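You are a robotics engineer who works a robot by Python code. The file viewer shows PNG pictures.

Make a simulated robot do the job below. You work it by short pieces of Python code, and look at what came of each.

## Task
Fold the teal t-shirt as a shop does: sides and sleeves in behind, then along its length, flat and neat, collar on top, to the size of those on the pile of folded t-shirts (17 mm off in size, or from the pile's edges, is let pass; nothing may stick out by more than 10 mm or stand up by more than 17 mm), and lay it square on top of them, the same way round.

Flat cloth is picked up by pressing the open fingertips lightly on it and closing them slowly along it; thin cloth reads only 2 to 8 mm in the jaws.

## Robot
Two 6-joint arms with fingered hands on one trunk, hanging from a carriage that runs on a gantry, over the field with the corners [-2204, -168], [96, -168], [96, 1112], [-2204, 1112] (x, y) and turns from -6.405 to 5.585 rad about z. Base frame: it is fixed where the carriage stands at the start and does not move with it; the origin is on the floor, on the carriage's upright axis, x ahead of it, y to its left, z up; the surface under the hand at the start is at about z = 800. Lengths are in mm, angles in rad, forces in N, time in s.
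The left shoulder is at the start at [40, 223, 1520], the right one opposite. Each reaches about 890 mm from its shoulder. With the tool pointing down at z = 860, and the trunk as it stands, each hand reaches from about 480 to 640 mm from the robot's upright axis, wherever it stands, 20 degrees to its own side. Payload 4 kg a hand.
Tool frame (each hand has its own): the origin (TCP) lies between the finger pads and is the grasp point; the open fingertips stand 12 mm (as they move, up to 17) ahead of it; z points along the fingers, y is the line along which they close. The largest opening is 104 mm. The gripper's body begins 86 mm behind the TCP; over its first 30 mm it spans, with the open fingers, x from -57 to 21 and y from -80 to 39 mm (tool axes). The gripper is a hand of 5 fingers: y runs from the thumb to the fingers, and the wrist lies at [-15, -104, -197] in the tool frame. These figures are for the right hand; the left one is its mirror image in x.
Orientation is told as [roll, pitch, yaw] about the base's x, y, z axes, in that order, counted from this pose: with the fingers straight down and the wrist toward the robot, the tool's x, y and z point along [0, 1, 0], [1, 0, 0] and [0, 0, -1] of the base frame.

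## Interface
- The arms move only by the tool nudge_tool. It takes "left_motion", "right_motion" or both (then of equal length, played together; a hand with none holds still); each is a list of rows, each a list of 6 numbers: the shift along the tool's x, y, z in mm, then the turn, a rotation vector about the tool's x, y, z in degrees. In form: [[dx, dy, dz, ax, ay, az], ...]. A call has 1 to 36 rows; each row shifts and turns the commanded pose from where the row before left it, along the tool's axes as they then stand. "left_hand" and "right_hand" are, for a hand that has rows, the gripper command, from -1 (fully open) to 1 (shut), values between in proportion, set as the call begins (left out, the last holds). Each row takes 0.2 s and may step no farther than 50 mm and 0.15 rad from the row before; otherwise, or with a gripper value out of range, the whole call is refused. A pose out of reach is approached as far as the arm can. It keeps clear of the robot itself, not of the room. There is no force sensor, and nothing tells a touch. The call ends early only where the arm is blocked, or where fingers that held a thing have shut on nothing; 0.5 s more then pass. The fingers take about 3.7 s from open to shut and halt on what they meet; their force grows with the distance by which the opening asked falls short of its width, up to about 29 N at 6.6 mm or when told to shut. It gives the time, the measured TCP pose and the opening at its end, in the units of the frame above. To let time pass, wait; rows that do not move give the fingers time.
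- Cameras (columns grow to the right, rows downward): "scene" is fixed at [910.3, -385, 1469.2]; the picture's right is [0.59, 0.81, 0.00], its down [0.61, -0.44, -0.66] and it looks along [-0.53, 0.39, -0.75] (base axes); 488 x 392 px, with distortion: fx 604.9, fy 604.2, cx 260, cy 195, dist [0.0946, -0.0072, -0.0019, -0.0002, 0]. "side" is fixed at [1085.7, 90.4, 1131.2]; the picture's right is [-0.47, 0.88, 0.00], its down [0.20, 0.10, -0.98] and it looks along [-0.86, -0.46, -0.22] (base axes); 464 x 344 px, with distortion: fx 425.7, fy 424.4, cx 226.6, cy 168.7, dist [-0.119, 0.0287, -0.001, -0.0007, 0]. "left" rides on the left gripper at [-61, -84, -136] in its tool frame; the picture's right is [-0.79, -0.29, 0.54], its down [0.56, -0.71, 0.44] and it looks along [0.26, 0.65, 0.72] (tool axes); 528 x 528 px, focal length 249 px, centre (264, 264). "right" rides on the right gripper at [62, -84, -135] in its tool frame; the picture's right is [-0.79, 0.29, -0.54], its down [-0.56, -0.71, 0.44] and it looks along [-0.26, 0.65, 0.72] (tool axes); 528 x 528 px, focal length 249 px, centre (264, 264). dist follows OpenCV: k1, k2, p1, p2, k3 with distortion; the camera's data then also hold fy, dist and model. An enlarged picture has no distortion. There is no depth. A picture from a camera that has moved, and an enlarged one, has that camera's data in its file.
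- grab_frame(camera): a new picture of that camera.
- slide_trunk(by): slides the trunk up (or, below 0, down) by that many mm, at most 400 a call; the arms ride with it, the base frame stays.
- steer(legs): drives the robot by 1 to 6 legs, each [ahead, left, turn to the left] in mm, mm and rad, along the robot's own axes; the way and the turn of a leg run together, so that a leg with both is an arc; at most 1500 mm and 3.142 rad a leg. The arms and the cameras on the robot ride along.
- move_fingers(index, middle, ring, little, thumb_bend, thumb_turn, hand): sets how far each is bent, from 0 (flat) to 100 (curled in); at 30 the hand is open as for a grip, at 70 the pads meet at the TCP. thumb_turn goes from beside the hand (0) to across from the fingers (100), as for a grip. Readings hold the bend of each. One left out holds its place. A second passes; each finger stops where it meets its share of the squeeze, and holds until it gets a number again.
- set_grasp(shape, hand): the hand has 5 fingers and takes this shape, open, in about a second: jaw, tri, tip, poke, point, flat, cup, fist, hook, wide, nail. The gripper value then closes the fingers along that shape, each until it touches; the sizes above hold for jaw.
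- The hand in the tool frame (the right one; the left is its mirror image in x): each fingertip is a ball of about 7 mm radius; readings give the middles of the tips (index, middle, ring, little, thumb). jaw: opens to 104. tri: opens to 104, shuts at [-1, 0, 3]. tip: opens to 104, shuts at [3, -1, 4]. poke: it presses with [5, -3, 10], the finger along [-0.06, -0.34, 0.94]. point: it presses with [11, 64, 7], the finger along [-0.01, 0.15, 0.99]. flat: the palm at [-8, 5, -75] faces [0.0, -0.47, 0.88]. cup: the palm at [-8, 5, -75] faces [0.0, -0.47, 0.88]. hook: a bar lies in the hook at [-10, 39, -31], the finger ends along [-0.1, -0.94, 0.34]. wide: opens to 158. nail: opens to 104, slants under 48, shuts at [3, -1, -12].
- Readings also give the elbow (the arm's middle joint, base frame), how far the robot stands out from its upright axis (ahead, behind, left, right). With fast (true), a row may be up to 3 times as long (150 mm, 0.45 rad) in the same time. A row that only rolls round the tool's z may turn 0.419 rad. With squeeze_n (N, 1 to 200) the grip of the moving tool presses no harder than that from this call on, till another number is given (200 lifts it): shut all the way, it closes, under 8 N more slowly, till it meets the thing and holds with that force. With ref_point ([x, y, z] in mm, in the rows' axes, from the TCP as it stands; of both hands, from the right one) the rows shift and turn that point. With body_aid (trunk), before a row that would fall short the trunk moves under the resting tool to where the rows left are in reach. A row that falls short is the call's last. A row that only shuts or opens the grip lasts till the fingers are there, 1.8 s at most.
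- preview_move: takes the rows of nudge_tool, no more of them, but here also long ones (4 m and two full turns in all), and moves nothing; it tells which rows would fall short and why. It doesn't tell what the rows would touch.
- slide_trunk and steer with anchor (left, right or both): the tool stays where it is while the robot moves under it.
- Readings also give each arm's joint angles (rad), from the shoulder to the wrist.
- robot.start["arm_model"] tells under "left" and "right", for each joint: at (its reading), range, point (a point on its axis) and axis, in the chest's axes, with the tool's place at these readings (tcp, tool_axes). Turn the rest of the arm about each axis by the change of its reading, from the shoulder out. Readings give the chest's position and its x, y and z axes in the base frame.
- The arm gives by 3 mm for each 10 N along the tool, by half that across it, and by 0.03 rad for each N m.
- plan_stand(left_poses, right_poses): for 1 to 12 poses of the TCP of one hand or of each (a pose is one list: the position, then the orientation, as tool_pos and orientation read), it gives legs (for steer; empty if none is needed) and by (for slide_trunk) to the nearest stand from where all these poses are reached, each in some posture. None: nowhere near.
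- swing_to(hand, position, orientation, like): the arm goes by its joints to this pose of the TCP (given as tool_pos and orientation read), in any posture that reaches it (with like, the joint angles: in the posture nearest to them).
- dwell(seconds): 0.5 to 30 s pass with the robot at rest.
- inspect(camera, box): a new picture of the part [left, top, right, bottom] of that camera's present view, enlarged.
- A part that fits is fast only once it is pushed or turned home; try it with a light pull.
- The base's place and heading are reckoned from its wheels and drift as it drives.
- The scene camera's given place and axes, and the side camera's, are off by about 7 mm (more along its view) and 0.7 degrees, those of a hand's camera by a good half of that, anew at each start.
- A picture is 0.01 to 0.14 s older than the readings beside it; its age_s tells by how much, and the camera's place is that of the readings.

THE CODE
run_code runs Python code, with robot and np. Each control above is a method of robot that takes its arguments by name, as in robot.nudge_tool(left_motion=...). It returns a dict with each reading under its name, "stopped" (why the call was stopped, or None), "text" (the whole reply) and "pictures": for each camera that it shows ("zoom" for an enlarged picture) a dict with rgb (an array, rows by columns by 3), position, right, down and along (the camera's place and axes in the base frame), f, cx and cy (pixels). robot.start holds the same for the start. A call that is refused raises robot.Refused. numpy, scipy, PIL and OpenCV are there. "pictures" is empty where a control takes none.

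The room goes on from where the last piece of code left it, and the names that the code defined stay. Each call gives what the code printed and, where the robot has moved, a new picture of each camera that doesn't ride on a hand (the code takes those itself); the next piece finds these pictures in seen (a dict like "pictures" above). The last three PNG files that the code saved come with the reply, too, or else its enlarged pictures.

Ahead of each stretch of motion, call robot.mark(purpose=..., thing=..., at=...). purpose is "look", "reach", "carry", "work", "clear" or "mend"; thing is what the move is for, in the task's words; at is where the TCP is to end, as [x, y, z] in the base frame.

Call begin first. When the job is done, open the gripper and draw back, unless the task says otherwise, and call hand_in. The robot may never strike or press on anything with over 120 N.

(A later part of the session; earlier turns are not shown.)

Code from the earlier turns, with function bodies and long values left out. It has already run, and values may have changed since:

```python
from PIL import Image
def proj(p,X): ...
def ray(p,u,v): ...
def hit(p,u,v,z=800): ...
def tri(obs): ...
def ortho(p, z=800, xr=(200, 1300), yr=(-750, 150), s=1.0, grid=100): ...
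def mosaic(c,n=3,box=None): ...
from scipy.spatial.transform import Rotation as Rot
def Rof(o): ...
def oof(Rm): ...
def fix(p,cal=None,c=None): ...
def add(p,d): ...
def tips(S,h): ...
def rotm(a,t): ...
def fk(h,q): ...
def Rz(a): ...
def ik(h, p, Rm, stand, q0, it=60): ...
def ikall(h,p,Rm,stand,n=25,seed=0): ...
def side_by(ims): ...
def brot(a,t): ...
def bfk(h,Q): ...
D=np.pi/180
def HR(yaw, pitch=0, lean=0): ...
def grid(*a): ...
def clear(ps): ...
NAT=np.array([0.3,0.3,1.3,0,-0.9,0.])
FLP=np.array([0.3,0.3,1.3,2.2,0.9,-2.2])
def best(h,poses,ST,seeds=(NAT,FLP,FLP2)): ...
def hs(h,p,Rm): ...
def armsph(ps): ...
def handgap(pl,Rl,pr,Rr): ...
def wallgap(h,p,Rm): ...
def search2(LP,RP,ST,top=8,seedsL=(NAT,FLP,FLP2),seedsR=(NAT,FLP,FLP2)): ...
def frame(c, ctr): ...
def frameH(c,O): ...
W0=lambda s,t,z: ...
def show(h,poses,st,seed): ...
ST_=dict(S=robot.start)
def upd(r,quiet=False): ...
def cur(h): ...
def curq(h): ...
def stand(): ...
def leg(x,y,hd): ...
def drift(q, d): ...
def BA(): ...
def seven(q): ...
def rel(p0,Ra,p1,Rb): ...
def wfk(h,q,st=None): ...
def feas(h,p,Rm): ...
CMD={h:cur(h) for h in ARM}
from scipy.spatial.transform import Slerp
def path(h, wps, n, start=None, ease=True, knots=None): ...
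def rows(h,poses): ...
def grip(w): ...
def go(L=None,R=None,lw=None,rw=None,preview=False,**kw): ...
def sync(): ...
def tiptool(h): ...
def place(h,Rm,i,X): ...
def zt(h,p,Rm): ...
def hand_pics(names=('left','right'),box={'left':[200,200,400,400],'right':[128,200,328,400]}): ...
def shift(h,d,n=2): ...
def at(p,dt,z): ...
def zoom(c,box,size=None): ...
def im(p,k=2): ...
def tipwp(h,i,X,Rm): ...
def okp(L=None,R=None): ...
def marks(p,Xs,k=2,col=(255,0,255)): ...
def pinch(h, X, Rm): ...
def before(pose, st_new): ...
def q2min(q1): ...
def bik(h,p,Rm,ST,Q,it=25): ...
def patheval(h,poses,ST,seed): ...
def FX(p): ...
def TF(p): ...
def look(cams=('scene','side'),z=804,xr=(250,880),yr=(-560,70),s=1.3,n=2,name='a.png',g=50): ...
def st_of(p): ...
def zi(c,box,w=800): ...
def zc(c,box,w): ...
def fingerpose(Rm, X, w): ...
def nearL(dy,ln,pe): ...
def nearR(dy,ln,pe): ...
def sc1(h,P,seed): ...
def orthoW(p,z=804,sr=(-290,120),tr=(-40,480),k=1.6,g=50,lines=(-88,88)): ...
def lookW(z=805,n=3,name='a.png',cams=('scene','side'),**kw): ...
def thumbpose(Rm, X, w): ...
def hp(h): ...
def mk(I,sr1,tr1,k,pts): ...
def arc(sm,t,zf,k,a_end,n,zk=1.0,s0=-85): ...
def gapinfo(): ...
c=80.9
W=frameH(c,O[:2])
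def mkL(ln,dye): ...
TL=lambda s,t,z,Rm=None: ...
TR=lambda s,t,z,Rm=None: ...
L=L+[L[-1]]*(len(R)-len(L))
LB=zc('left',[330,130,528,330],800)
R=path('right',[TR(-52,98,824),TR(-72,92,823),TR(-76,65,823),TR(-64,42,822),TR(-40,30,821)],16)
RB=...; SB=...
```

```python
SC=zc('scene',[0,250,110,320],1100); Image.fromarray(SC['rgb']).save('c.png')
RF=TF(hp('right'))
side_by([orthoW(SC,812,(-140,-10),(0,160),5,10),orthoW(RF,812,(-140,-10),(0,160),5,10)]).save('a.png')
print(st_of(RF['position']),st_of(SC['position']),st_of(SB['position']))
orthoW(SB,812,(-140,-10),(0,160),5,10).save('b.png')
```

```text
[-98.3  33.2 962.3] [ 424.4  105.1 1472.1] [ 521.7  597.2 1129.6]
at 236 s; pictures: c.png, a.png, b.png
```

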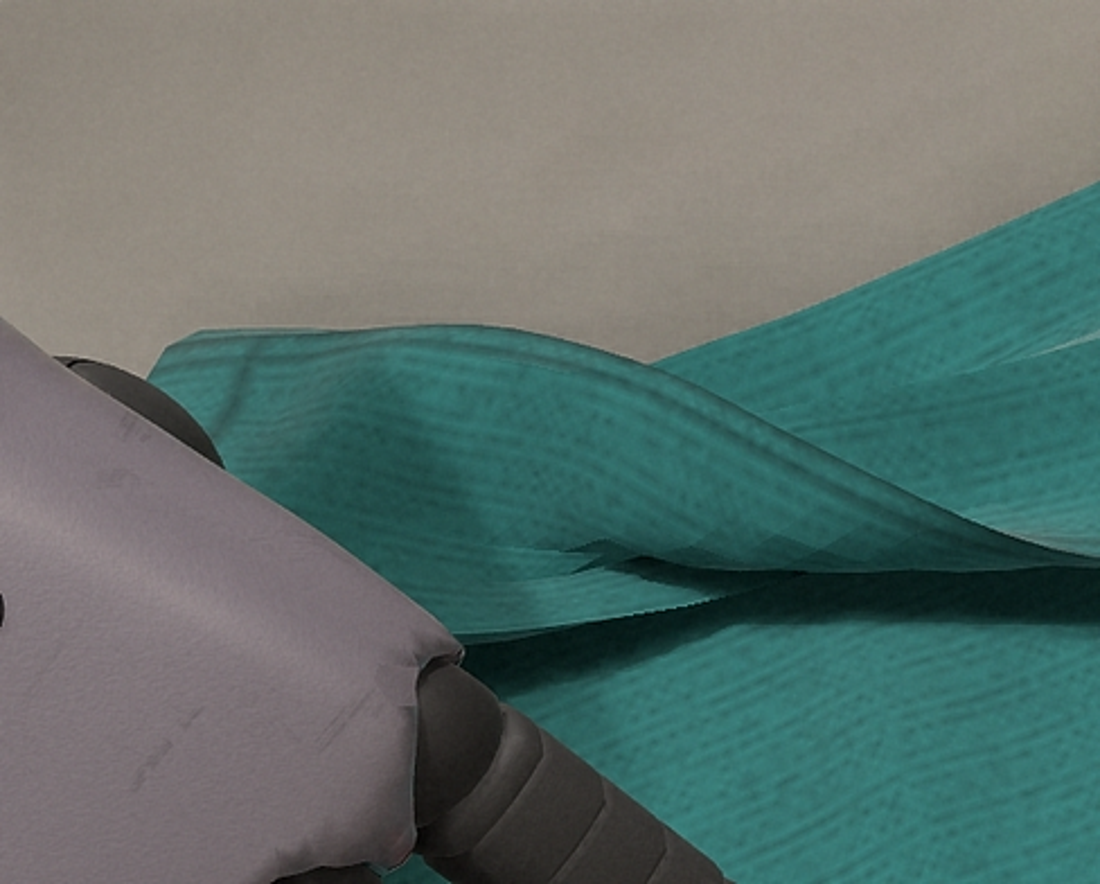

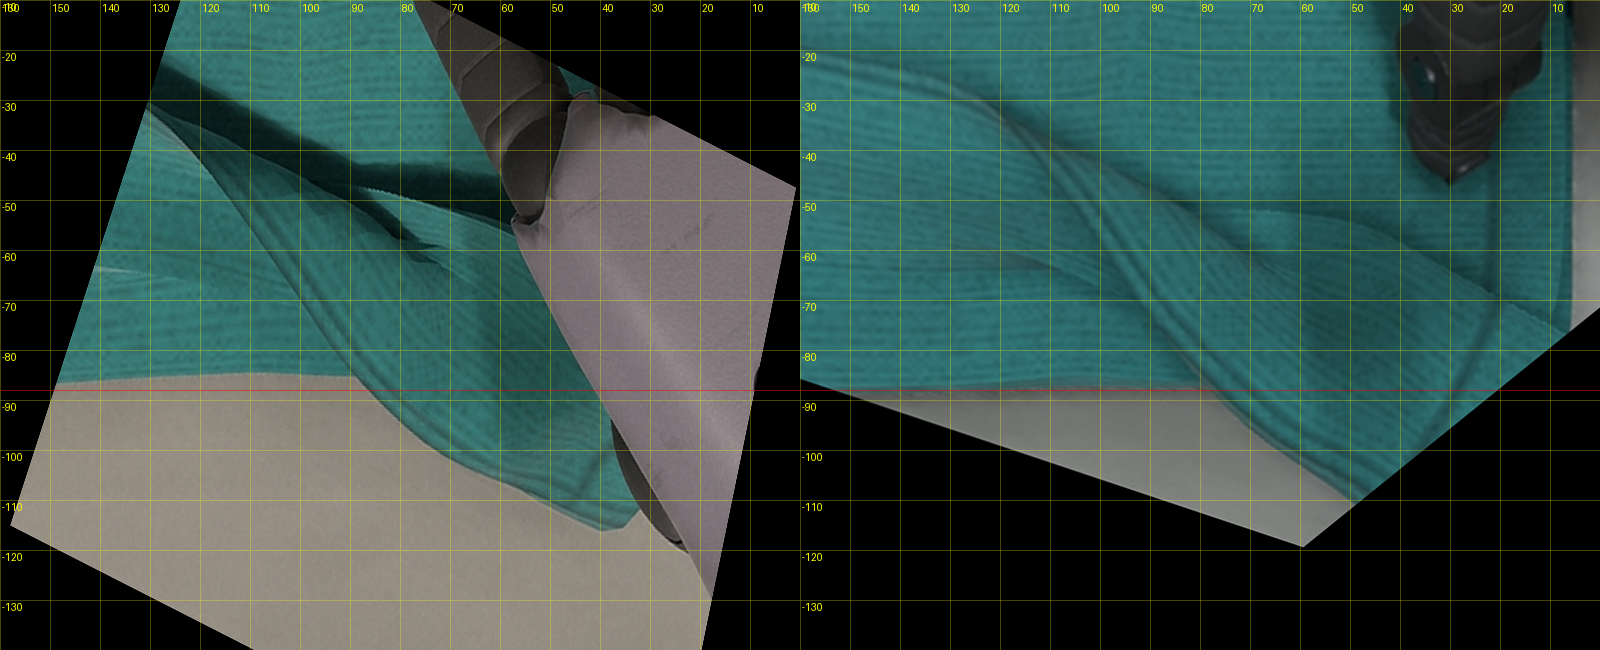

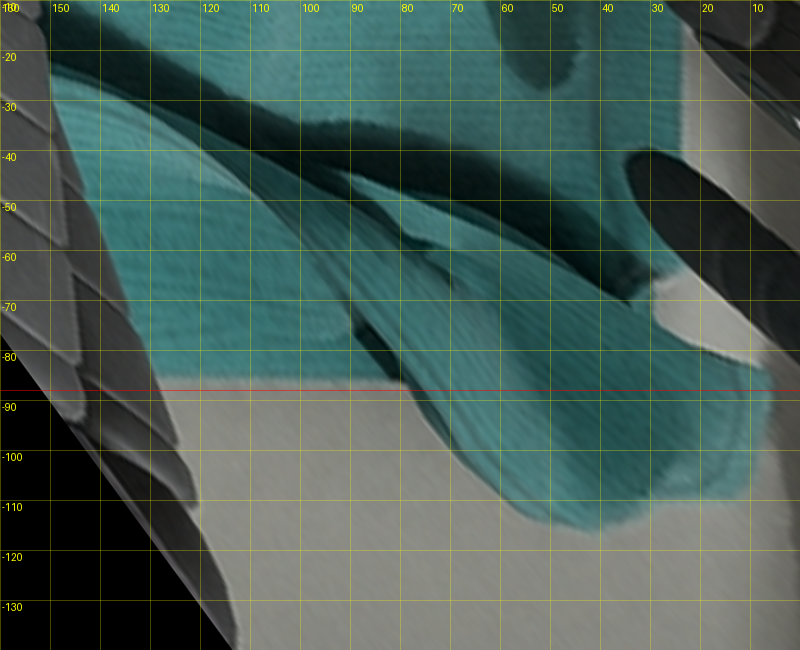

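```python
RR=HR(c-90+20,28,14)
def TRw(s,t,z,Rm=None,w=64): return thumbpose(RR if Rm is None else Rm,W(s,t,z),w)
R=path('right',[TR(-50,35,845,HR(c-90+24,14,13)),TRw(-110,62,848,w=85),TRw(-128,68,826,w=70),TRw(-124,67,811.5)],12)
R2=path('right',[TRw(-103,61,811.3),TRw(-95,57,818),TRw(-86,52,827)],9,start=R[-1])
e=patheval('right',R+R2,np.array([stand()]),curq('right')); print(e['marg'],e['sv'],e['cl'],e['Q'][-1])
if okp(None,R+R2):
    robot.mark(purpose='mend',thing='teal t-shirt: lift the near hem corner and turn it inward',at=list(R2[-1][0]))
    go(None,R+R2,rw=64)
    SB=zc('side',[130,195,250,275],900); RB=zc('right',[60,228,320,488],800)
    side_by([Image.fromarray(SB['rgb']),Image.fromarray(RB['rgb'])]).save('b.png')
    print([st_of(p) for p in tips(ST_['S'],'right')])
```

```text
[0.246] [45.936] [51.035] [[-0.194 -0.034  0.975 -1.169  0.618  1.   ]]
t 242.7 stopped None base [87.7, -162.4, -0.233] chest [91.4, -162.2, 1509.2] hd -13.21
  left [624.6, -147.7, 837.4] [-11.9 -20.  -34.6] w 98.6 q [ 0.18 -0.01  1.01  1.11 -0.53 -1.15]
  right [436.6, -345.6, 848.4] [ 14.  -27.8  11.2] w 64.6 q [-0.2  -0.03  0.98 -1.18  0.62  1.01]
   right meas-cmd [-1.   0.4  0.2] [-0.1  0.2  0.3] tips [[469.2, -329.4, 864.8], [474.9, -347.0, 859.9], [480.5, -365.8, 860.7], [402.1, -351.8, 827.4]]
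[array([-25.2,  84.4, 864.8]), array([-16.8,  67.9, 859.9]), array([ -8.3,  50.2, 860.7]), array([ -3.4,  26.2, 866.1]), array([-87.9,  51.6, 827.4])]
at 243 s; pictures: scene, side, b.png
```

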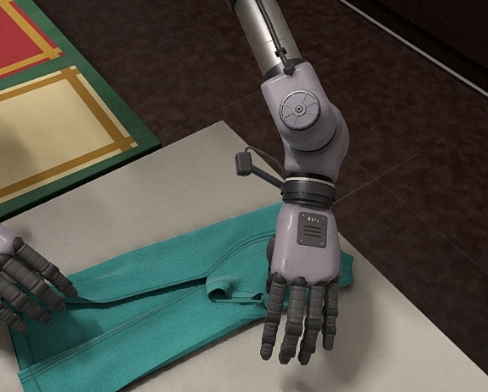

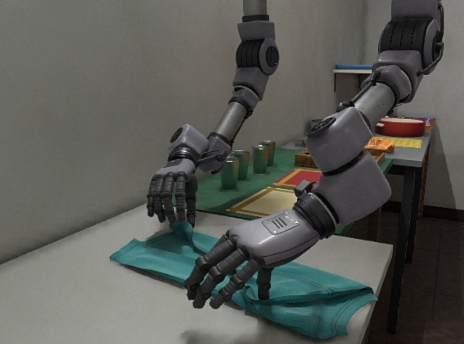

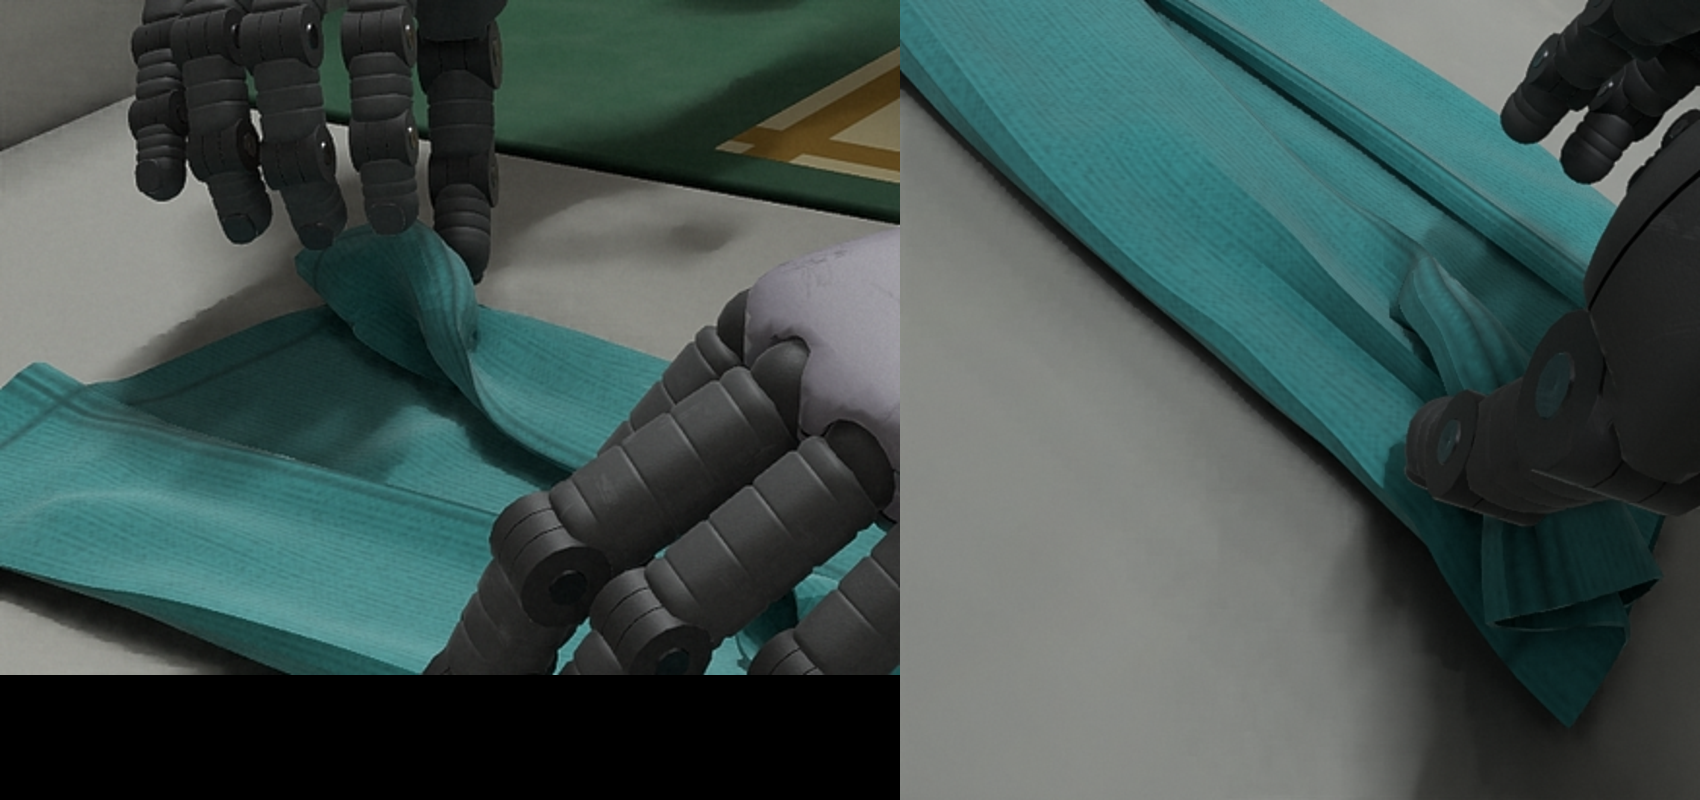

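```python
for b in [(590,625),(760,580),(670,720),(515,255)]: print(b,[st_of(hit(RB,*b,z)).tolist() for z in (805,820,835)])
R=path('right',[TRw(-80,40,828),TRw(-64,31,827),TRw(-40,27,823),TRw(-22,27,821)],11)
if okp(None,R):
    go(None,R)
    SB=zc('side',[100,205,220,285],900); RB=zc('right',[60,228,360,528],800)
    side_by([Image.fromarray(SB['rgb']),Image.fromarray(RB['rgb'])]).save('b.png')
    Ms=lookW(z=810)
```

```text
(590, 625) [[-91.1, 26.9, 805.0], [-102.9, 28.1, 820.0], [-114.6, 29.2, 835.0]]
(760, 580) [[-55.6, 0.5, 805.0], [-71.3, 4.6, 820.0], [-87.1, 8.8, 835.0]]
(670, 720) [[-94.7, 7.4, 805.0], [-106.0, 10.8, 820.0], [-117.4, 14.1, 835.0]]
(515, 255) [[-16.1, 96.8, 805.0], [-36.3, 90.1, 820.0], [-56.4, 83.4, 835.0]]
t 245.3 stopped None base [87.7, -162.4, -0.233] chest [91.5, -162.1, 1509.2] hd -13.21
  left [624.8, -147.6, 837.4] [-11.9 -20.  -34.6] w 98.6 q [ 0.18 -0.01  1.01  1.11 -0.53 -1.15]
  right [496.9, -379.6, 842.6] [ 14.  -27.9  11.2] w 64.6 q [ 0.01  0.    0.75 -1.13  0.65  0.99]
   right meas-cmd [0.  1.2 0.4] [-0.   0.1  0.3] tips [[529.5, -363.5, 859.1], [535.2, -381.0, 854.2], [540.8, -399.8, 855.0], [462.4, -385.8, 821.5]]
at 245 s; pictures: scene, side, b.png, a.png
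```

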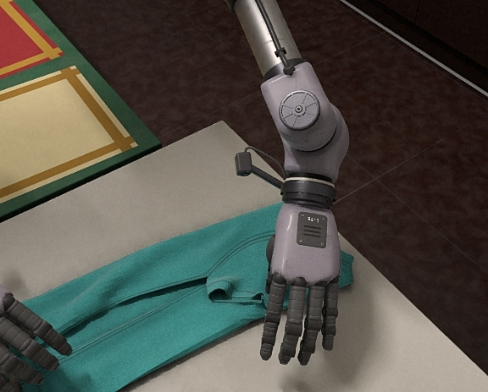

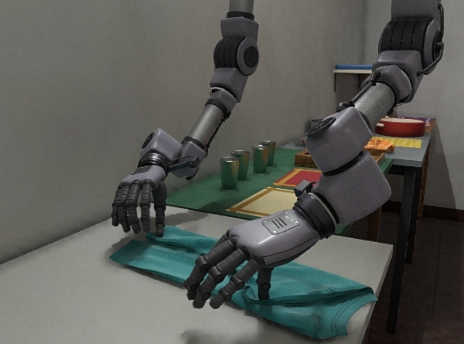

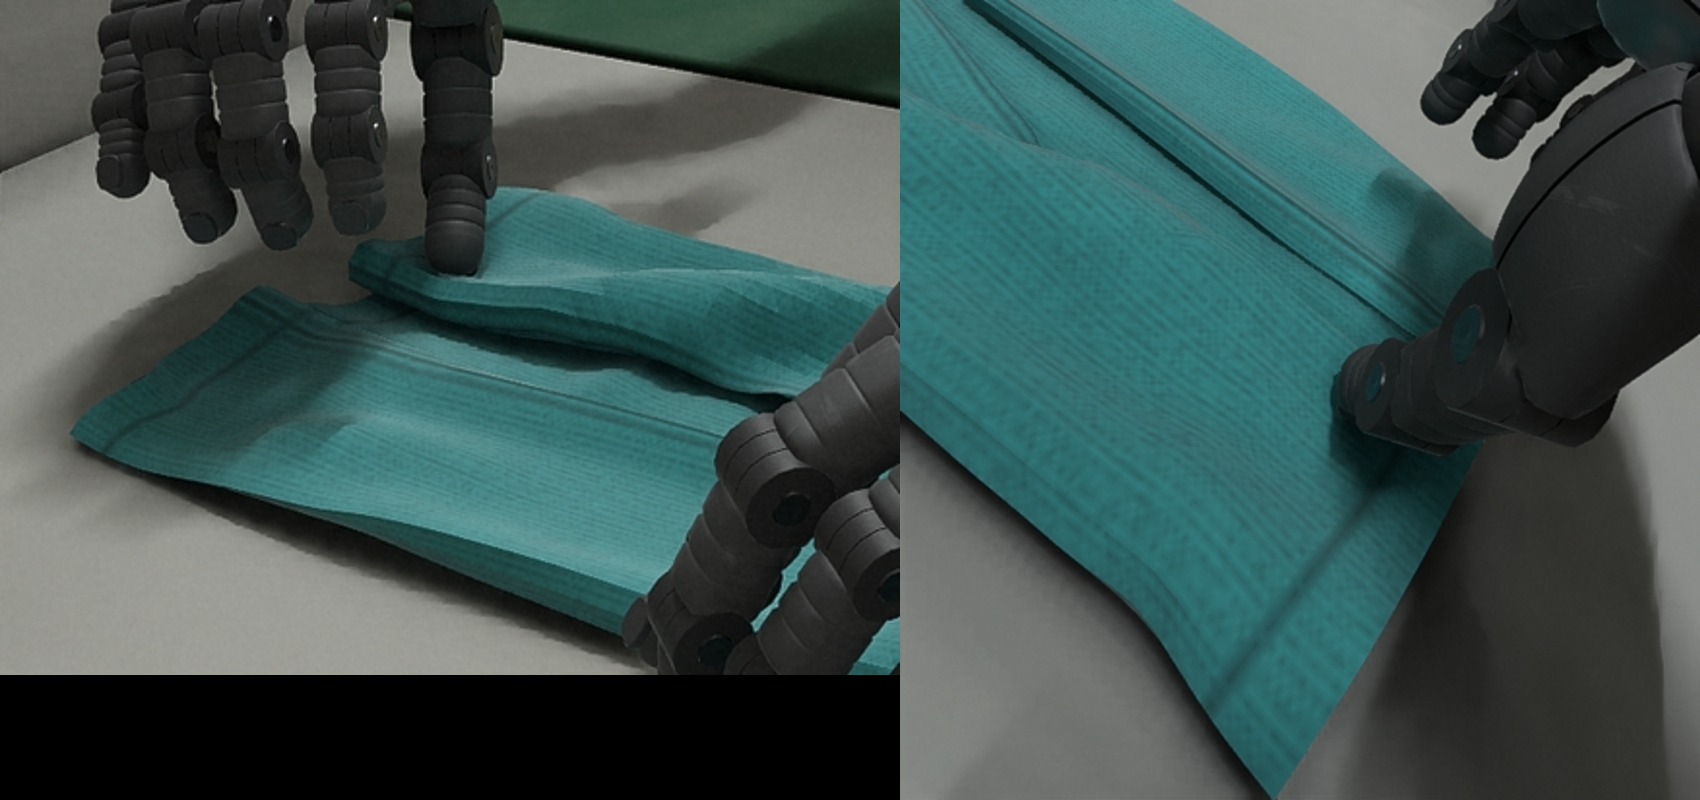

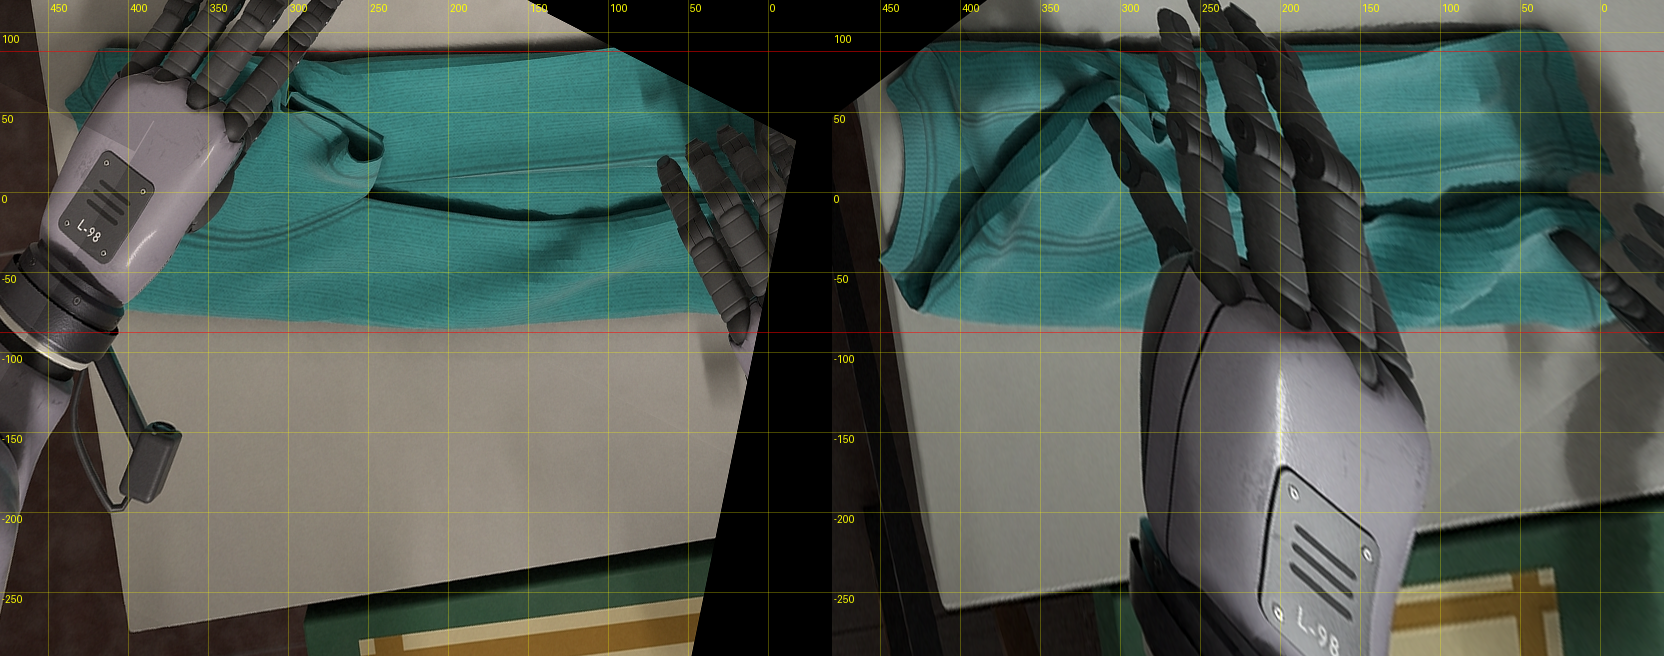

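```python
def hemP(s,dy,pt,ln,base,pe,part):
    y=base+dy
    if part==0: return [(W(s,30,813),HR(y,pt,ln)),(W(s,45,880),HR(y,pt,ln)),(W(s,100,950),HR(y,(pt+pe)/2,ln))]
    return [(W(s,350,950),HR(y,(pt+pe)/2,ln)),(W(s,400,880),HR(y,pe,ln)),(W(s,405,835),HR(y,pe,ln))]
dT=W(0,250,0)-W(0,0,0)
ST=grid([-20,20,56],np.arange(-160,120,40),np.arange(-60,-10,7.5)*D,[1300,1360,1420,1480])
ST2=ST+[dT[0],dT[1],0,0]
qL,qR=curq('left'),curq('right')
import time; t0=time.time()
SLh={};SRh={};LPs={};RPs={}
for dy in (0,15,30):
  for ln in (0,-12,12):
    k=(dy,ln); P0=hemP(50,dy,0,ln,c-180,20,0); P1=hemP(50,dy,0,ln,c-180,20,1); LPs[k]=P0+P1
    a=best('left',P0,ST,(NAT,FLP)); b=[patheval('left',P1,ST2,a[1][:,-1])['score']]
    SLh[k]=(np.minimum(a[0],b[0]),a[1][:,0])
for dy in (-15,-30,-45):
  for ln in (-25,-10,5):
   for pt in (10,25):
    k=(dy,ln,pt); P0=hemP(-50,dy,pt,ln,c,0,0); P1=hemP(-50,dy,pt,ln,c,0,1); RPs[k]=P0+P1
    if min(wallgap('right',*x) for x in P0)<10: continue
    a=best('right',P0,ST,(NAT,FLP)); b=[patheval('right',P1,ST2,a[1][:,-1])['score']]
    SRh[k]=(np.minimum(a[0],b[0]),a[1][:,0])
out=[]
for a in SLh:
    for b in SRh:
        g=min(handgap(*x,*y) for x,y in zip(LPs[a],RPs[b]))
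        s_=np.minimum(SLh[a][0],SRh[b][0]); i=s_.argmax()
        if s_[i]>0 and g>0: out.append((s_[i].round(2),a,b,int((s_>0.3).sum()),round(g),round(min(wallgap('right',*x) for x in RPs[b])),ST[i]/[1,1,D,1],SLh[a][1][i].round(1),SRh[b][1][i].round(1)))
out.sort(key=lambda o:-o[0])
for o in out[:25]: print(*o)
print(time.time()-t0, list(SRh))
```

```text
8.557646989822388 [(-15, -25, 10), (-15, -25, 25), (-15, -10, 10), (-30, -25, 10), (-30, -25, 25), (-30, -10, 10), (-30, -10, 25), (-30, 5, 10), (-45, -25, 10), (-45, -25, 25), (-45, -10, 10), (-45, -10, 25), (-45, 5, 10), (-45, 5, 25)]
at 245 s; pictures: none, as the robot has not moved
```

```python
for nm,Dd in (('L',SLh),('R',SRh)):
    for k,v in Dd.items():
        i=v[0].argmax(); print(nm,k,v[0][i].round(2),int((v[0]>0.2).sum()),ST[i]/[1,1,D,1],v[1][i].round(1))
for a in SLh:
    print(a,[round(min(handgap(*x,*y) for x,y in zip(LPs[a],RPs[b]))) for b in SRh])
```

```text
L (0, 0) 2.4 200 [ -20. -160.  -45. 1360.] [ 0.4  0.1  1.2  0.6 -1.3 -1. ]
L (0, -12) 2.45 159 [  20.    0.  -60. 1300.] [ 0.6  0.2  1.1  0.7 -1.3 -0.7]
L (0, 12) 2.26 204 [ -20.   40.  -60. 1300.] [ 0.6  0.1  1.1  0.3 -1.1 -0.8]
L (15, 0) 2.33 203 [ -20.   40.  -60. 1300.] [ 0.6  0.1  1.1  0.4 -1.1 -0.5]
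L (15, -12) 2.38 199 [ -20.   -40.   -52.5 1300. ] [ 0.6  0.1  1.1  0.6 -1.3 -0.6]
L (15, 12) 2.2 169 [ -20.  -40.  -60. 1300.] [ 0.3  0.1  1.5  0.2 -1.1 -0.5]
L (30, 0) 2.32 190 [ -20.    0.  -60. 1300.] [ 0.4  0.1  1.3  0.2 -1.1 -0.2]
L (30, -12) 2.27 219 [ -20.   -40.   -52.5 1300. ] [ 0.5  0.1  1.3  0.4 -1.2 -0.3]
L (30, 12) 2.1 135 [ -20.  -40.  -60. 1300.] [ 0.3  0.   1.5 -0.1 -1.1 -0.2]
R (-15, -25, 10) 1.21 46 [  20.    80.   -22.5 1420. ] [ 0.5  0.2  0.8  1.2 -1.2 -2.2]
R (-15, -25, 25) 0.05 0 [ -20.   40.  -15. 1360.] [ 0.3  0.4  1.   1.6 -1.2 -2. ]
R (-15, -10, 10) 0.46 48 [  20.   80.  -15. 1420.] [ 0.6  0.4  0.6  1.2 -1.3 -2. ]
R (-30, -25, 10) 2.11 31 [  56.   80.  -15. 1360.] [-0.   0.5  1.6  1.2 -0.9 -1.5]
R (-30, -25, 25) 1.36 25 [ -20.   80.  -15. 1360.] [ 0.2  0.4  1.2  1.6 -0.9 -1.9]
R (-30, -10, 10) 1.23 47 [  20.    80.   -22.5 1420. ] [ 0.5  0.2  0.7  1.1 -1.2 -1.8]
R (-30, -10, 25) 0.17 0 [  56.    40.   -22.5 1420. ] [ 0.4  0.3  0.9  1.5 -1.2 -1.9]
R (-30, 5, 10) 0.15 0 [ -20.    40.   -22.5 1360. ] [ 0.8  0.1  0.5  1.  -1.3 -1.6]
R (-45, -25, 10) 1.37 15 [  56.   80.  -15. 1480.] [ 0.1  0.3  1.2  1.2 -0.6 -1.7]
R (-45, -25, 25) 1.23 14 [  56.   80.  -15. 1420.] [-0.   0.4  1.3  1.7 -0.6 -1.9]
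R (-45, -10, 10) 2.15 34 [  56.   80.  -15. 1360.] [ 0.   0.5  1.6  1.1 -1.  -1.1]
R (-45, -10, 25) 1.41 29 [  56.   80.  -15. 1420.] [ 0.1  0.5  1.1  1.7 -0.9 -1.7]
R (-45, 5, 10) 0.82 53 [  20.   80.  -15. 1420.] [ 0.4  0.4  0.8  1.2 -1.1 -1.4]
R (-45, 5, 25) 0.03 0 [  20.    80.   -22.5 1360. ] [ 0.5  0.3  0.8  1.4 -1.3 -1.5]
(0, 0) [33, 33, 21, 23, 23, 13, 13, 12, 18, 18, 13, 13, 7, 7]
(0, -12) [45, 45, 32, 36, 36, 26, 26, 22, 32, 32, 22, 22, 13, 13]
(0, 12) [15, 15, 10, 10, 10, 1, 1, 1, 5, 5, 0, 0, -1, 2]
(15, 0) [21, 21, 10, 19, 19, 11, 11, 10, 16, 16, 11, 11, 13, 13]
(15, -12) [33, 33, 21, 33, 33, 23, 23, 20, 29, 29, 23, 23, 19, 19]
(15, 12) [3, 3, -1, 2, 2, 0, 0, -1, 4, 4, -2, -2, 2, 3]
(30, 0) [8, 8, -3, 7, 7, 5, 6, 5, 12, 12, 9, 9, 12, 12]
(30, -12) [20, 20, 8, 20, 20, 16, 16, 15, 26, 26, 21, 21, 22, 22]
(30, 12) [-8, -8, -13, -9, -9, -5, -5, -3, -12, -6, -3, -3, 2, 2]
at 245 s; pictures: none, as the robot has not moved
```

```python
RNAT=np.array([0.4,0.3,1.0,1.2,-1.1,-1.6]); RFL=np.array([0.3,0.2,1.0,-2.0,1.1,1.6])
def scan(ST,part,sL=58,sR=-56):
    SL_={};SR_={};PL_={};PR_={}
    for dy in (-15,0,15,30):
      for ln in (0,-12,-24):
        P=hemP(sL,dy,0,ln,c-180,20,part); PL_[(dy,ln)]=P
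        for nm,sd_ in (('n',NAT),('f',FLP)):
            e=patheval('left',P,ST,sd_); SL_[(dy,ln,nm)]=(e['score'],e['Q'][0])
    for dy in (-15,-30,-45):
      for ln in (-25,-10,5):
        P=hemP(sR,dy,12,ln,c,0,part); PR_[(dy,ln)]=P
        if min(wallgap('right',*x) for x in P)<10: continue
        for nm,sd_ in (('n',RNAT),('f',RFL)):
            e=patheval('right',P,ST,sd_); SR_[(dy,ln,nm)]=(e['score'],e['Q'][0])
    out=[]
    for a in SL_:
        for b in SR_:
            g=min(handgap(*x,*y) for x,y in zip(PL_[a[:2]],PR_[b[:2]]))
            s_=np.minimum(SL_[a][0],SR_[b][0]); i=s_.argmax()
            if s_[i]>0 and g>8: out.append((s_[i].round(2),a,b,int((s_>0.3).sum()),round(g),ST[i]/[1,1,D,1],SL_[a][1][i].round(1),SR_[b][1][i].round(1)))
    out.sort(key=lambda o:-o[0]); return out,SL_,SR_
STa=grid([-100,-30,35,96],np.arange(-160,220,60),np.arange(-67.5,-10,7.5)*D,[1280,1350,1420])
STb=grid([-100,-30,35,96],np.arange(-40,460,70),np.arange(-67.5,0,7.5)*D,[1280,1350,1420])
oa,SLa,SRa=scan(STa,0); ob,SLb,SRb=scan(STb,1)
for o in oa[:14]: print(*o)
print()
for o in ob[:14]: print(*o)
```

```text
1.06 (0, -12, 'n') (-15, -25, 'f') 4 58 [  96.    80.   -52.5 1280. ] [ 0.8 -0.2  0.8  0.5 -1.2 -0.7] [ 0.6 -0.   0.7 -2.2  1.5  0.8]
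1.06 (15, -24, 'n') (-15, -25, 'f') 7 59 [  96.    80.   -52.5 1280. ] [ 0.8 -0.1  0.8  0.6 -1.2 -0.5] [ 0.6 -0.   0.7 -2.2  1.5  0.8]
1.06 (30, -24, 'n') (-15, -25, 'f') 7 46 [  96.    80.   -52.5 1280. ] [ 0.6 -0.2  1.   0.4 -1.1 -0.2] [ 0.6 -0.   0.7 -2.2  1.5  0.8]
0.99 (-15, 0, 'n') (-15, -25, 'f') 4 45 [  96.    80.   -52.5 1280. ] [ 0.8 -0.2  0.8  0.4 -1.2 -1. ] [ 0.6 -0.   0.7 -2.2  1.5  0.8]
0.96 (-15, 0, 'n') (-30, -10, 'f') 4 28 [  96.    80.   -52.5 1280. ] [ 0.8 -0.2  0.8  0.4 -1.2 -1. ] [ 0.7 -0.   0.7 -2.3  1.5  1.2]
0.96 (0, -12, 'n') (-30, -10, 'f') 4 42 [  96.    80.   -52.5 1280. ] [ 0.8 -0.2  0.8  0.5 -1.2 -0.7] [ 0.7 -0.   0.7 -2.3  1.5  1.2]
0.96 (15, -24, 'n') (-30, -10, 'f') 6 48 [  96.    80.   -52.5 1280. ] [ 0.8 -0.1  0.8  0.6 -1.2 -0.5] [ 0.7 -0.   0.7 -2.3  1.5  1.2]
0.96 (30, -24, 'n') (-30, -10, 'f') 6 37 [  96.    80.   -52.5 1280. ] [ 0.6 -0.2  1.   0.4 -1.1 -0.2] [ 0.7 -0.   0.7 -2.3  1.5  1.2]
0.93 (15, -12, 'n') (-15, -25, 'f') 6 48 [  96.    80.   -52.5 1280. ] [ 0.7 -0.2  1.   0.3 -1.1 -0.4] [ 0.6 -0.   0.7 -2.2  1.5  0.8]
0.93 (15, -12, 'n') (-30, -10, 'f') 5 38 [  96.    80.   -52.5 1280. ] [ 0.7 -0.2  1.   0.3 -1.1 -0.4] [ 0.7 -0.   0.7 -2.3  1.5  1.2]
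0.84 (30, -24, 'n') (-30, -25, 'f') 6 46 [  96.   140.   -52.5 1280. ] [ 0.9 -0.2  0.5  0.4 -0.8 -0.2] [ 0.7  0.   0.7 -2.1  1.3  0.9]
0.84 (30, -24, 'n') (-45, -25, 'f') 2 50 [  96.   140.   -52.5 1280. ] [ 0.9 -0.2  0.5  0.4 -0.8 -0.2] [ 0.5  0.   0.9 -2.2  1.1  1.2]
0.84 (30, -24, 'n') (-45, -10, 'f') 6 47 [  96.   140.   -52.5 1280. ] [ 0.9 -0.2  0.5  0.4 -0.8 -0.2] [ 0.7  0.   0.6 -2.2  1.3  1.3]
0.82 (-15, -12, 'n') (-15, -25, 'f') 2 52 [  96.   20.  -45. 1280.] [ 0.9 -0.2  0.6  0.5 -1.4 -1.1] [ 0.4  0.   1.1 -2.2  1.5  1. ]

1.28 (-15, 0, 'n') (-15, -25, 'f') 11 45 [  96.   450.   -52.5 1280. ] [ 1.1 -0.1  0.7  0.6 -1.3 -1. ] [ 0.9 -0.1  0.7 -2.3  1.6  1. ]
1.28 (0, -12, 'n') (-15, -25, 'f') 12 57 [  96.   450.   -52.5 1280. ] [ 1.  -0.1  0.7  0.6 -1.3 -0.7] [ 0.9 -0.1  0.7 -2.3  1.6  1. ]
1.28 (15, -24, 'n') (-15, -25, 'f') 13 57 [  96.   450.   -52.5 1280. ] [ 1.  -0.1  0.8  0.7 -1.2 -0.4] [ 0.9 -0.1  0.7 -2.3  1.6  1. ]
1.26 (30, -24, 'n') (-15, -25, 'f') 22 43 [  96.   450.   -52.5 1280. ] [ 0.8 -0.1  1.1  0.4 -1.1 -0.1] [ 0.9 -0.1  0.7 -2.3  1.6  1. ]
1.23 (15, -12, 'n') (-30, -25, 'f') 17 44 [  96.   450.   -52.5 1350. ] [ 0.9 -0.1  0.8  0.5 -1.  -0.5] [ 0.7 -0.1  0.8 -2.4  1.3  1.1]
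1.23 (30, -24, 'n') (-30, -25, 'f') 18 42 [  96.   450.   -52.5 1350. ] [ 0.8 -0.1  0.9  0.5 -1.  -0.3] [ 0.7 -0.1  0.8 -2.4  1.3  1.1]
1.2 (0, 0, 'n') (-30, -25, 'f') 15 37 [  96.   450.   -52.5 1350. ] [ 0.9 -0.2  0.8  0.5 -1.1 -0.8] [ 0.7 -0.1  0.8 -2.4  1.3  1.1]
1.2 (15, -12, 'n') (-15, -25, 'f') 21 46 [  96.   450.   -52.5 1280. ] [ 0.9 -0.2  1.   0.4 -1.2 -0.4] [ 0.9 -0.1  0.7 -2.3  1.6  1. ]
1.2 (15, -24, 'n') (-30, -10, 'f') 13 47 [  96.  380.  -45. 1280.] [ 0.8 -0.2  1.   0.6 -1.4 -0.4] [ 0.7 -0.   1.1 -2.4  1.7  1.6]
1.2 (15, -24, 'n') (-45, 5, 'f') 15 32 [  96.  380.  -45. 1280.] [ 0.8 -0.2  1.   0.6 -1.4 -0.4] [ 0.8 -0.   1.  -2.4  1.7  1.9]
1.18 (-15, 0, 'n') (-30, -10, 'f') 11 28 [  96.   450.   -52.5 1280. ] [ 1.1 -0.1  0.7  0.6 -1.3 -1. ] [ 1.  -0.1  0.6 -2.4  1.6  1.3]
1.18 (0, -12, 'n') (-30, -10, 'f') 12 39 [  96.   450.   -52.5 1280. ] [ 1.  -0.1  0.7  0.6 -1.3 -0.7] [ 1.  -0.1  0.6 -2.4  1.6  1.3]
1.18 (15, -12, 'n') (-30, -10, 'f') 21 36 [  96.   450.   -52.5 1280. ] [ 0.9 -0.2  1.   0.4 -1.2 -0.4] [ 1.  -0.1  0.6 -2.4  1.6  1.3]
1.18 (30, -24, 'n') (-30, -10, 'f') 22 35 [  96.   450.   -52.5 1280. ] [ 0.8 -0.1  1.1  0.4 -1.1 -0.1] [ 1.  -0.1  0.6 -2.4  1.6  1.3]
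at 245 s; pictures: none, as the robot has not moved
```

```python
def widepat(tm,dy,ln,z=812,sm=4):
    Rm=HR(c-90+dy,0,ln); return (W(sm,tm,z)-Rm@np.array([0,0,-14.]),Rm)
for nm,st,h,seeds in (('now L',stand(),'left',(curq('left'),)),('now R',stand(),'right',(curq('right'),)),('hem L',np.array([96,80,-52.5*D,1280]),'left',(NAT,)),('hem L f',np.array([96,80,-52.5*D,1280]),'left',(FLP,)),('mid L',np.array([96,-60,-40*D,1400]),'left',(NAT,))):
    print(nm)
    for tm in ((400,330,260,200) if nm=='now L' else (40,100,150) if h=='right' else (400,300,200,120,50)):
        sg=-1 if h=='left' else 1
        print('  ',tm,{(dy,ln):best(h,[widepat(tm,sg*dy,sg*ln)],np.array([st]),seeds)[0].round(1).item() for dy in (10,20,30) for ln in (0,8,16)})
```

```text
now L
   400 {(10, 0): 1.5, (10, 8): 1.9, (10, 16): 1.9, (20, 0): 1.9, (20, 8): 2.1, (20, 16): 2.0, (30, 0): 2.2, (30, 8): 2.2, (30, 16): 2.0}
   330 {(10, 0): 0.1, (10, 8): 0.6, (10, 16): 1.3, (20, 0): 0.5, (20, 8): 1.1, (20, 16): 1.7, (30, 0): 0.9, (30, 8): 1.4, (30, 16): 2.0}
   260 {(10, 0): -1.0, (10, 8): -0.7, (10, 16): -0.1, (20, 0): -0.8, (20, 8): -0.3, (20, 16): 0.3, (30, 0): -0.5, (30, 8): 0.0, (30, 16): 0.6}
   200 {(10, 0): -1.7, (10, 8): -1.6, (10, 16): -1.2, (20, 0): -1.7, (20, 8): -1.4, (20, 16): -0.8, (30, 0): -1.5, (30, 8): -1.0, (30, 16): -0.5}
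now R
   40 {(10, 0): 0.4, (10, 8): 1.0, (10, 16): 1.1, (20, 0): 1.1, (20, 8): 1.2, (20, 16): 1.3, (30, 0): 1.3, (30, 8): 1.4, (30, 16): 1.1}
   100 {(10, 0): -1.0, (10, 8): 1.0, (10, 16): 1.0, (20, 0): 0.8, (20, 8): 1.1, (20, 16): 1.2, (30, 0): 1.1, (30, 8): 1.3, (30, 16): 1.3}
   150 {(10, 0): -1.0, (10, 8): 0.3, (10, 16): 0.5, (20, 0): -1.0, (20, 8): 0.4, (20, 16): 0.6, (30, 0): 0.3, (30, 8): 0.6, (30, 16): 0.9}
hem L
   400 {(10, 0): 0.5, (10, 8): 1.4, (10, 16): 1.8, (20, 0): 1.2, (20, 8): 1.8, (20, 16): 1.7, (30, 0): 1.8, (30, 8): 1.7, (30, 16): 1.7}
   300 {(10, 0): -1.8, (10, 8): -1.3, (10, 16): -0.7, (20, 0): -1.4, (20, 8): -0.7, (20, 16): 0.1, (30, 0): -0.9, (30, 8): -0.0, (30, 16): 0.9}
   200 {(10, 0): -1.0, (10, 8): -1.0, (10, 16): -1.0, (20, 0): -1.0, (20, 8): -1.0, (20, 16): -1.9, (30, 0): -1.0, (30, 8): -1.9, (30, 16): -1.3}
   120 {(10, 0): -1.0, (10, 8): -1.0, (10, 16): -1.0, (20, 0): -1.0, (20, 8): -1.0, (20, 16): -1.0, (30, 0): -1.0, (30, 8): -1.0, (30, 16): -1.0}
   50 {(10, 0): -1.0, (10, 8): -1.0, (10, 16): -1.0, (20, 0): -1.0, (20, 8): -1.0, (20, 16): -1.0, (30, 0): -1.0, (30, 8): -1.0, (30, 16): -1.0}
hem L f
   400 {(10, 0): -1.0, (10, 8): -1.0, (10, 16): -1.0, (20, 0): -1.0, (20, 8): -1.0, (20, 16): -1.0, (30, 0): -1.0, (30, 8): -1.0, (30, 16): -1.0}
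   300 {(10, 0): 0.1, (10, 8): -1.0, (10, 16): -1.0, (20, 0): -1.0, (20, 8): -1.0, (20, 16): -1.0, (30, 0): -1.0, (30, 8): -1.0, (30, 16): -1.0}
   200 {(10, 0): -0.1, (10, 8): 0.4, (10, 16): -1.0, (20, 0): 0.5, (20, 8): -1.0, (20, 16): -1.0, (30, 0): -1.0, (30, 8): -1.0, (30, 16): -1.0}
   120 {(10, 0): -1.3, (10, 8): -0.8, (10, 16): -0.2, (20, 0): -0.8, (20, 8): -0.2, (20, 16): -1.0, (30, 0): -0.3, (30, 8): -1.0, (30, 16): -1.0}
   50 {(10, 0): -1.1, (10, 8): -1.0, (10, 16): -0.8, (20, 0): -0.9, (20, 8): -0.6, (20, 16): -0.2, (30, 0): -0.6, (30, 8): -0.1, (30, 16): -1.0}
mid L
   400 {(10, 0): 2.2, (10, 8): 2.6, (10, 16): 2.4, (20, 0): 2.5, (20, 8): 2.6, (20, 16): 2.4, (30, 0): 2.7, (30, 8): 2.6, (30, 16): 2.4}
   300 {(10, 0): -0.2, (10, 8): 0.4, (10, 16): 1.0, (20, 0): 0.2, (20, 8): 0.9, (20, 16): 1.7, (30, 0): 0.7, (30, 8): 1.5, (30, 16): 2.2}
   200 {(10, 0): -2.0, (10, 8): -1.6, (10, 16): -1.2, (20, 0): -1.8, (20, 8): -1.3, (20, 16): -0.7, (30, 0): -1.4, (30, 8): -0.8, (30, 16): -0.1}
   120 {(10, 0): -1.0, (10, 8): -1.0, (10, 16): -1.0, (20, 0): -1.0, (20, 8): -1.0, (20, 16): -2.0, (30, 0): -1.0, (30, 8): -1.0, (30, 16): -1.6}
   50 {(10, 0): -1.0, (10, 8): -1.0, (10, 16): -1.0, (20, 0): -1.0, (20, 8): -1.0, (20, 16): -1.0, (30, 0): -1.0, (30, 8): -1.0, (30, 16): -1.0}
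at 245 s; pictures: none, as the robot has not moved
```

```python
def patpose(h,th,fg,z,ln,w=55,pt=None):
    # thumb at th=(s,t), fingers toward fg
    d=W(*fg,0)-W(*th,0); yaw=np.arctan2(d[1],d[0])/D
    if pt is None: pt=(1.0+10*np.sin(abs(ln)*D))/(w+15)/D
    Rm=HR(yaw,pt,ln); return thumbpose(Rm,W(*th,z),w)
def patseq(h,pats,lift=22,nm=4,start=None):
    out=[]; cur_=start or CMD[h]
    for P in pats:
        up0=(cur_[0]+[0,0,lift],cur_[1]); up1=(P[0]+[0,0,lift],P[1])
        seg=[((cur_[0]+up0[0])/2+[0,0,1],cur_[1])]
        seg+=path(h,[(up0[0]*0.8+up1[0]*0.2+[0,0,3],Slerp([0,1],Rot.from_matrix([cur_[1],P[1]]))(0.2).as_matrix()),up1],nm,start=seg[0],ease=False)
        seg+=[(P[0]+[0,0,9],P[1]),(P[0]+[0,0,1.5],P[1]),P]
        out.append(seg); cur_=P
    return out
ST=np.array([stand()])
for ln in (0,-6,-12):
    LPt=[patpose('left',(2,328),(24,262),812.5,ln),patpose('left',(70,270),(78,200),811,ln),patpose('left',(-72,275),(-72,205),811,ln),patpose('left',(-65,405),(-68,335),811.5,ln),patpose('left',(77,405),(76,335),811.5,ln)]
    print(ln,[best('left',[p],ST,(curq('left'),NAT))[0].round(1).item() for p in LPt],[best('left',[p],ST,(curq('left'),NAT))[1][0,0].round(1).tolist() for p in LPt])
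for ln in (0,6,12):
    RPt=[patpose('right',(-71,22),(-22,72),810.8,ln),patpose('right',(-70,82),(-28,138),810.8,ln),patpose('right',(-74,142),(-32,198),810.8,ln),patpose('right',(38,55),(84,108),810.8,ln),patpose('right',(35,108),(80,162),810.8,ln)]
    print(ln,[best('right',[p],ST,(curq('right'),RFL))[0].round(1).item() for p in RPt],[round(wallgap('right',*p)) for p in RPt],[best('right',[p],ST,(curq('right'),RFL))[1][0,0].round(1).tolist() for p in RPt])
```

```text
0 [1.3, -1.0, 0.0, 2.4, -1.0] [[0.2, -0.1, 1.1, 0.6, -1.1, -1.4], [0.8, -0.1, 0.0, 0.8, -0.8, -1.9], [0.0, -0.2, 1.2, 0.5, -1.2, -1.7], [0.0, 0.1, 1.2, 0.8, -1.3, -1.8], [0.6, 0.1, 0.5, 0.8, -1.2, -1.9]]
-6 [1.7, -1.0, 0.2, 2.4, -1.0] [[0.3, -0.0, 1.0, 0.7, -1.1, -1.4], [0.7, -0.1, 0.2, 0.7, -1.0, -1.7], [0.1, -0.2, 1.1, 0.5, -1.3, -1.6], [0.1, 0.1, 1.1, 0.8, -1.4, -1.7], [0.6, 0.1, 0.5, 0.7, -1.3, -1.8]]
-12 [1.7, -1.0, 0.4, 2.2, -1.0] [[0.4, -0.0, 0.8, 0.8, -1.2, -1.4], [0.7, -0.1, 0.3, 0.7, -1.1, -1.6], [0.2, -0.1, 1.0, 0.6, -1.4, -1.6], [0.2, 0.1, 1.0, 0.8, -1.5, -1.7], [0.5, 0.1, 0.6, 0.7, -1.4, -1.7]]
0 [1.9, 1.4, 0.3, 1.1, 1.0] [82, 135, 195, 94, 146] [[-0.0, 0.0, 1.0, -2.3, 0.7, 1.7], [-0.0, -0.1, 1.0, -2.4, 0.8, 1.6], [-0.0, -0.2, 1.0, -2.5, 0.7, 1.7], [0.4, -0.0, 0.4, -2.2, 0.6, 1.5], [0.4, -0.1, 0.4, -2.3, 0.6, 1.5]]
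6 [1.8, 1.6, 0.5, 0.5, 0.2] [63, 118, 178, 76, 129] [[0.0, 0.1, 0.9, -2.2, 0.8, 1.7], [0.1, -0.0, 0.9, -2.3, 0.8, 1.6], [0.0, -0.1, 0.9, -2.4, 0.8, 1.7], [0.5, -0.0, 0.2, -2.0, 0.6, 1.4], [0.6, -0.1, 0.1, -2.0, 0.6, 1.3]]
12 [1.2, 1.8, 0.8, -1.0, -1.0] [45, 101, 161, 59, 111] [[0.1, 0.1, 0.8, -2.1, 0.9, 1.7], [0.1, -0.0, 0.8, -2.2, 0.9, 1.6], [0.1, -0.1, 0.8, -2.3, 0.8, 1.7], [0.8, -0.0, 0.0, -1.7, 0.6, 1.0], [0.6, -0.1, 0.0, -1.9, 0.6, 1.3]]
at 245 s; pictures: none, as the robot has not moved
```

```python
LPt=[patpose('left',(21,268),(71,218),811.5,-12),patpose('left',(28,345),(73,290),812.3,-5),patpose('left',(28,418),(78,370),811.3,-2),patpose('left',(-64,405),(-68,335),811.5,-3),patpose('left',(-72,277),(-70,207),811,-10)]
RPt=[patpose('right',(-72,22),(-22,72),810.6,3),patpose('right',(-70,82),(-28,138),810.6,3),patpose('right',(-74,142),(-32,198),810.6,7),patpose('right',(33,110),(80,162),810.6,1),patpose('right',(38,55),(84,108),810.6,1)]
SLq=patseq('left',LPt); SRq=patseq('right',RPt)
SLq[0]=patseq('left',LPt[:1],nm=7)[0]; SRq[0]=patseq('right',RPt[:1],nm=7)[0]
SLq[3]=patseq('left',LPt[3:4],nm=8,start=LPt[2])[0]; SRq[3]=patseq('right',RPt[3:4],nm=8,start=RPt[2])[0]
La=sum(SLq,[]); Ra=sum(SRq,[])
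print(len(La),min(handgap(*a,*b) for a,b in zip(La,Ra)))
for h,P in (('left',La),('right',Ra)):
    e=patheval(h,P,ST,curq(h)); print(h,e['ok'],e['marg'],e['sv'],e['cl'])
    rr=np.array(rows(h,P)); print(np.linalg.norm(rr[:,:3],axis=1).max(),np.linalg.norm(rr[:,3:],axis=1).max()*D)
n1=sum(len(s) for s in SLq[:3])
print(okp(La[:n1],Ra[:n1]))
```

```text
47 103.45841655582039
left [ True] [0.06] [43.298] [89.351]
34.360214726255165 0.10961980080614374
right [ True] [0.11] [29.544] [33.84]
19.165837187622767 0.09048655360246562
True
at 245 s; pictures: scene, side
```

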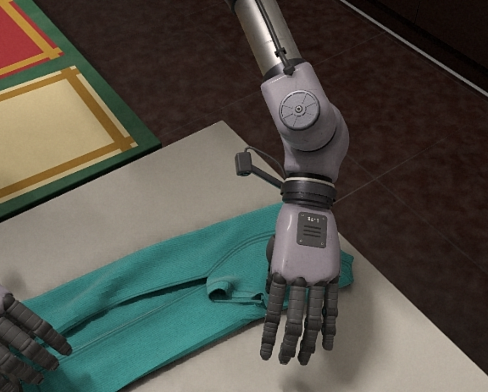

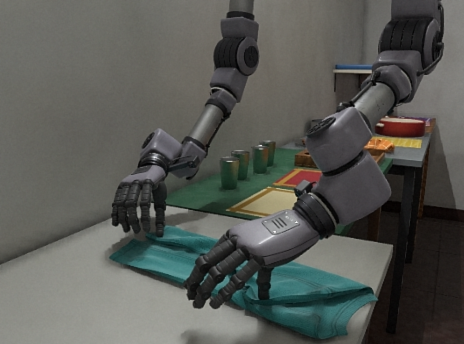

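```python
def mkseq(h,Pt,nms):
    out=[]; s=CMD[h]
    for P,nm in zip(Pt,nms):
        q=patseq(h,[P],lift=26,nm=nm,start=s)[0]; out.append(q+[P]); s=P
    return out
SLq=mkseq('left',LPt,[6,4,4,7,4]); SRq=mkseq('right',RPt,[6,4,4,7,4])
La=sum(SLq[:3],[]); Ra=sum(SRq[:3],[])
if okp(La,Ra):
    robot.mark(purpose='work',thing='teal t-shirt: pat the side folds flat',at=list(La[-1][0]))
    go(La,Ra,lw=55,rw=55)
    Ms=lookW(z=808)
    Image.fromarray(Ms['side']['rgb']).crop((150,550,1250,1032)).save('c.png')
    Image.fromarray(Ms['scene']['rgb']).crop((0,550,1150,1176)).save('b.png')
```

```text
t 251.2 stopped None base [87.7, -162.4, -0.233] chest [91.5, -162.2, 1509.4] hd -13.21
  left [596.6, -37.3, 816.0] [ -2.   -1.5 -53.1] w 55.0 q [ 0.17  0.1   1.06  0.75 -0.83 -1.09]
  right [455.7, -239.8, 816.2] [ 7.1 -1.6 44.1] w 55.0 q [ 0.06 -0.13  0.89 -2.42  0.79  1.69]
   left meas-cmd [ 0.6 -0.7  1.2] [-0.3 -0.2 -0.2] tips [[609.4, -69.9, 813.0], [624.8, -58.4, 812.3], [640.7, -48.4, 814.4], [575.0, -9.2, 811.4]]
   right meas-cmd [-0.1  0.7  1.7] [-0.1  0.2  0.1] tips [[474.0, -209.3, 814.4], [486.5, -222.5, 811.9], [500.5, -236.0, 814.3], [429.9, -264.3, 812.9]]
at 251 s; pictures: scene, side, a.png, c.png, b.png
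```

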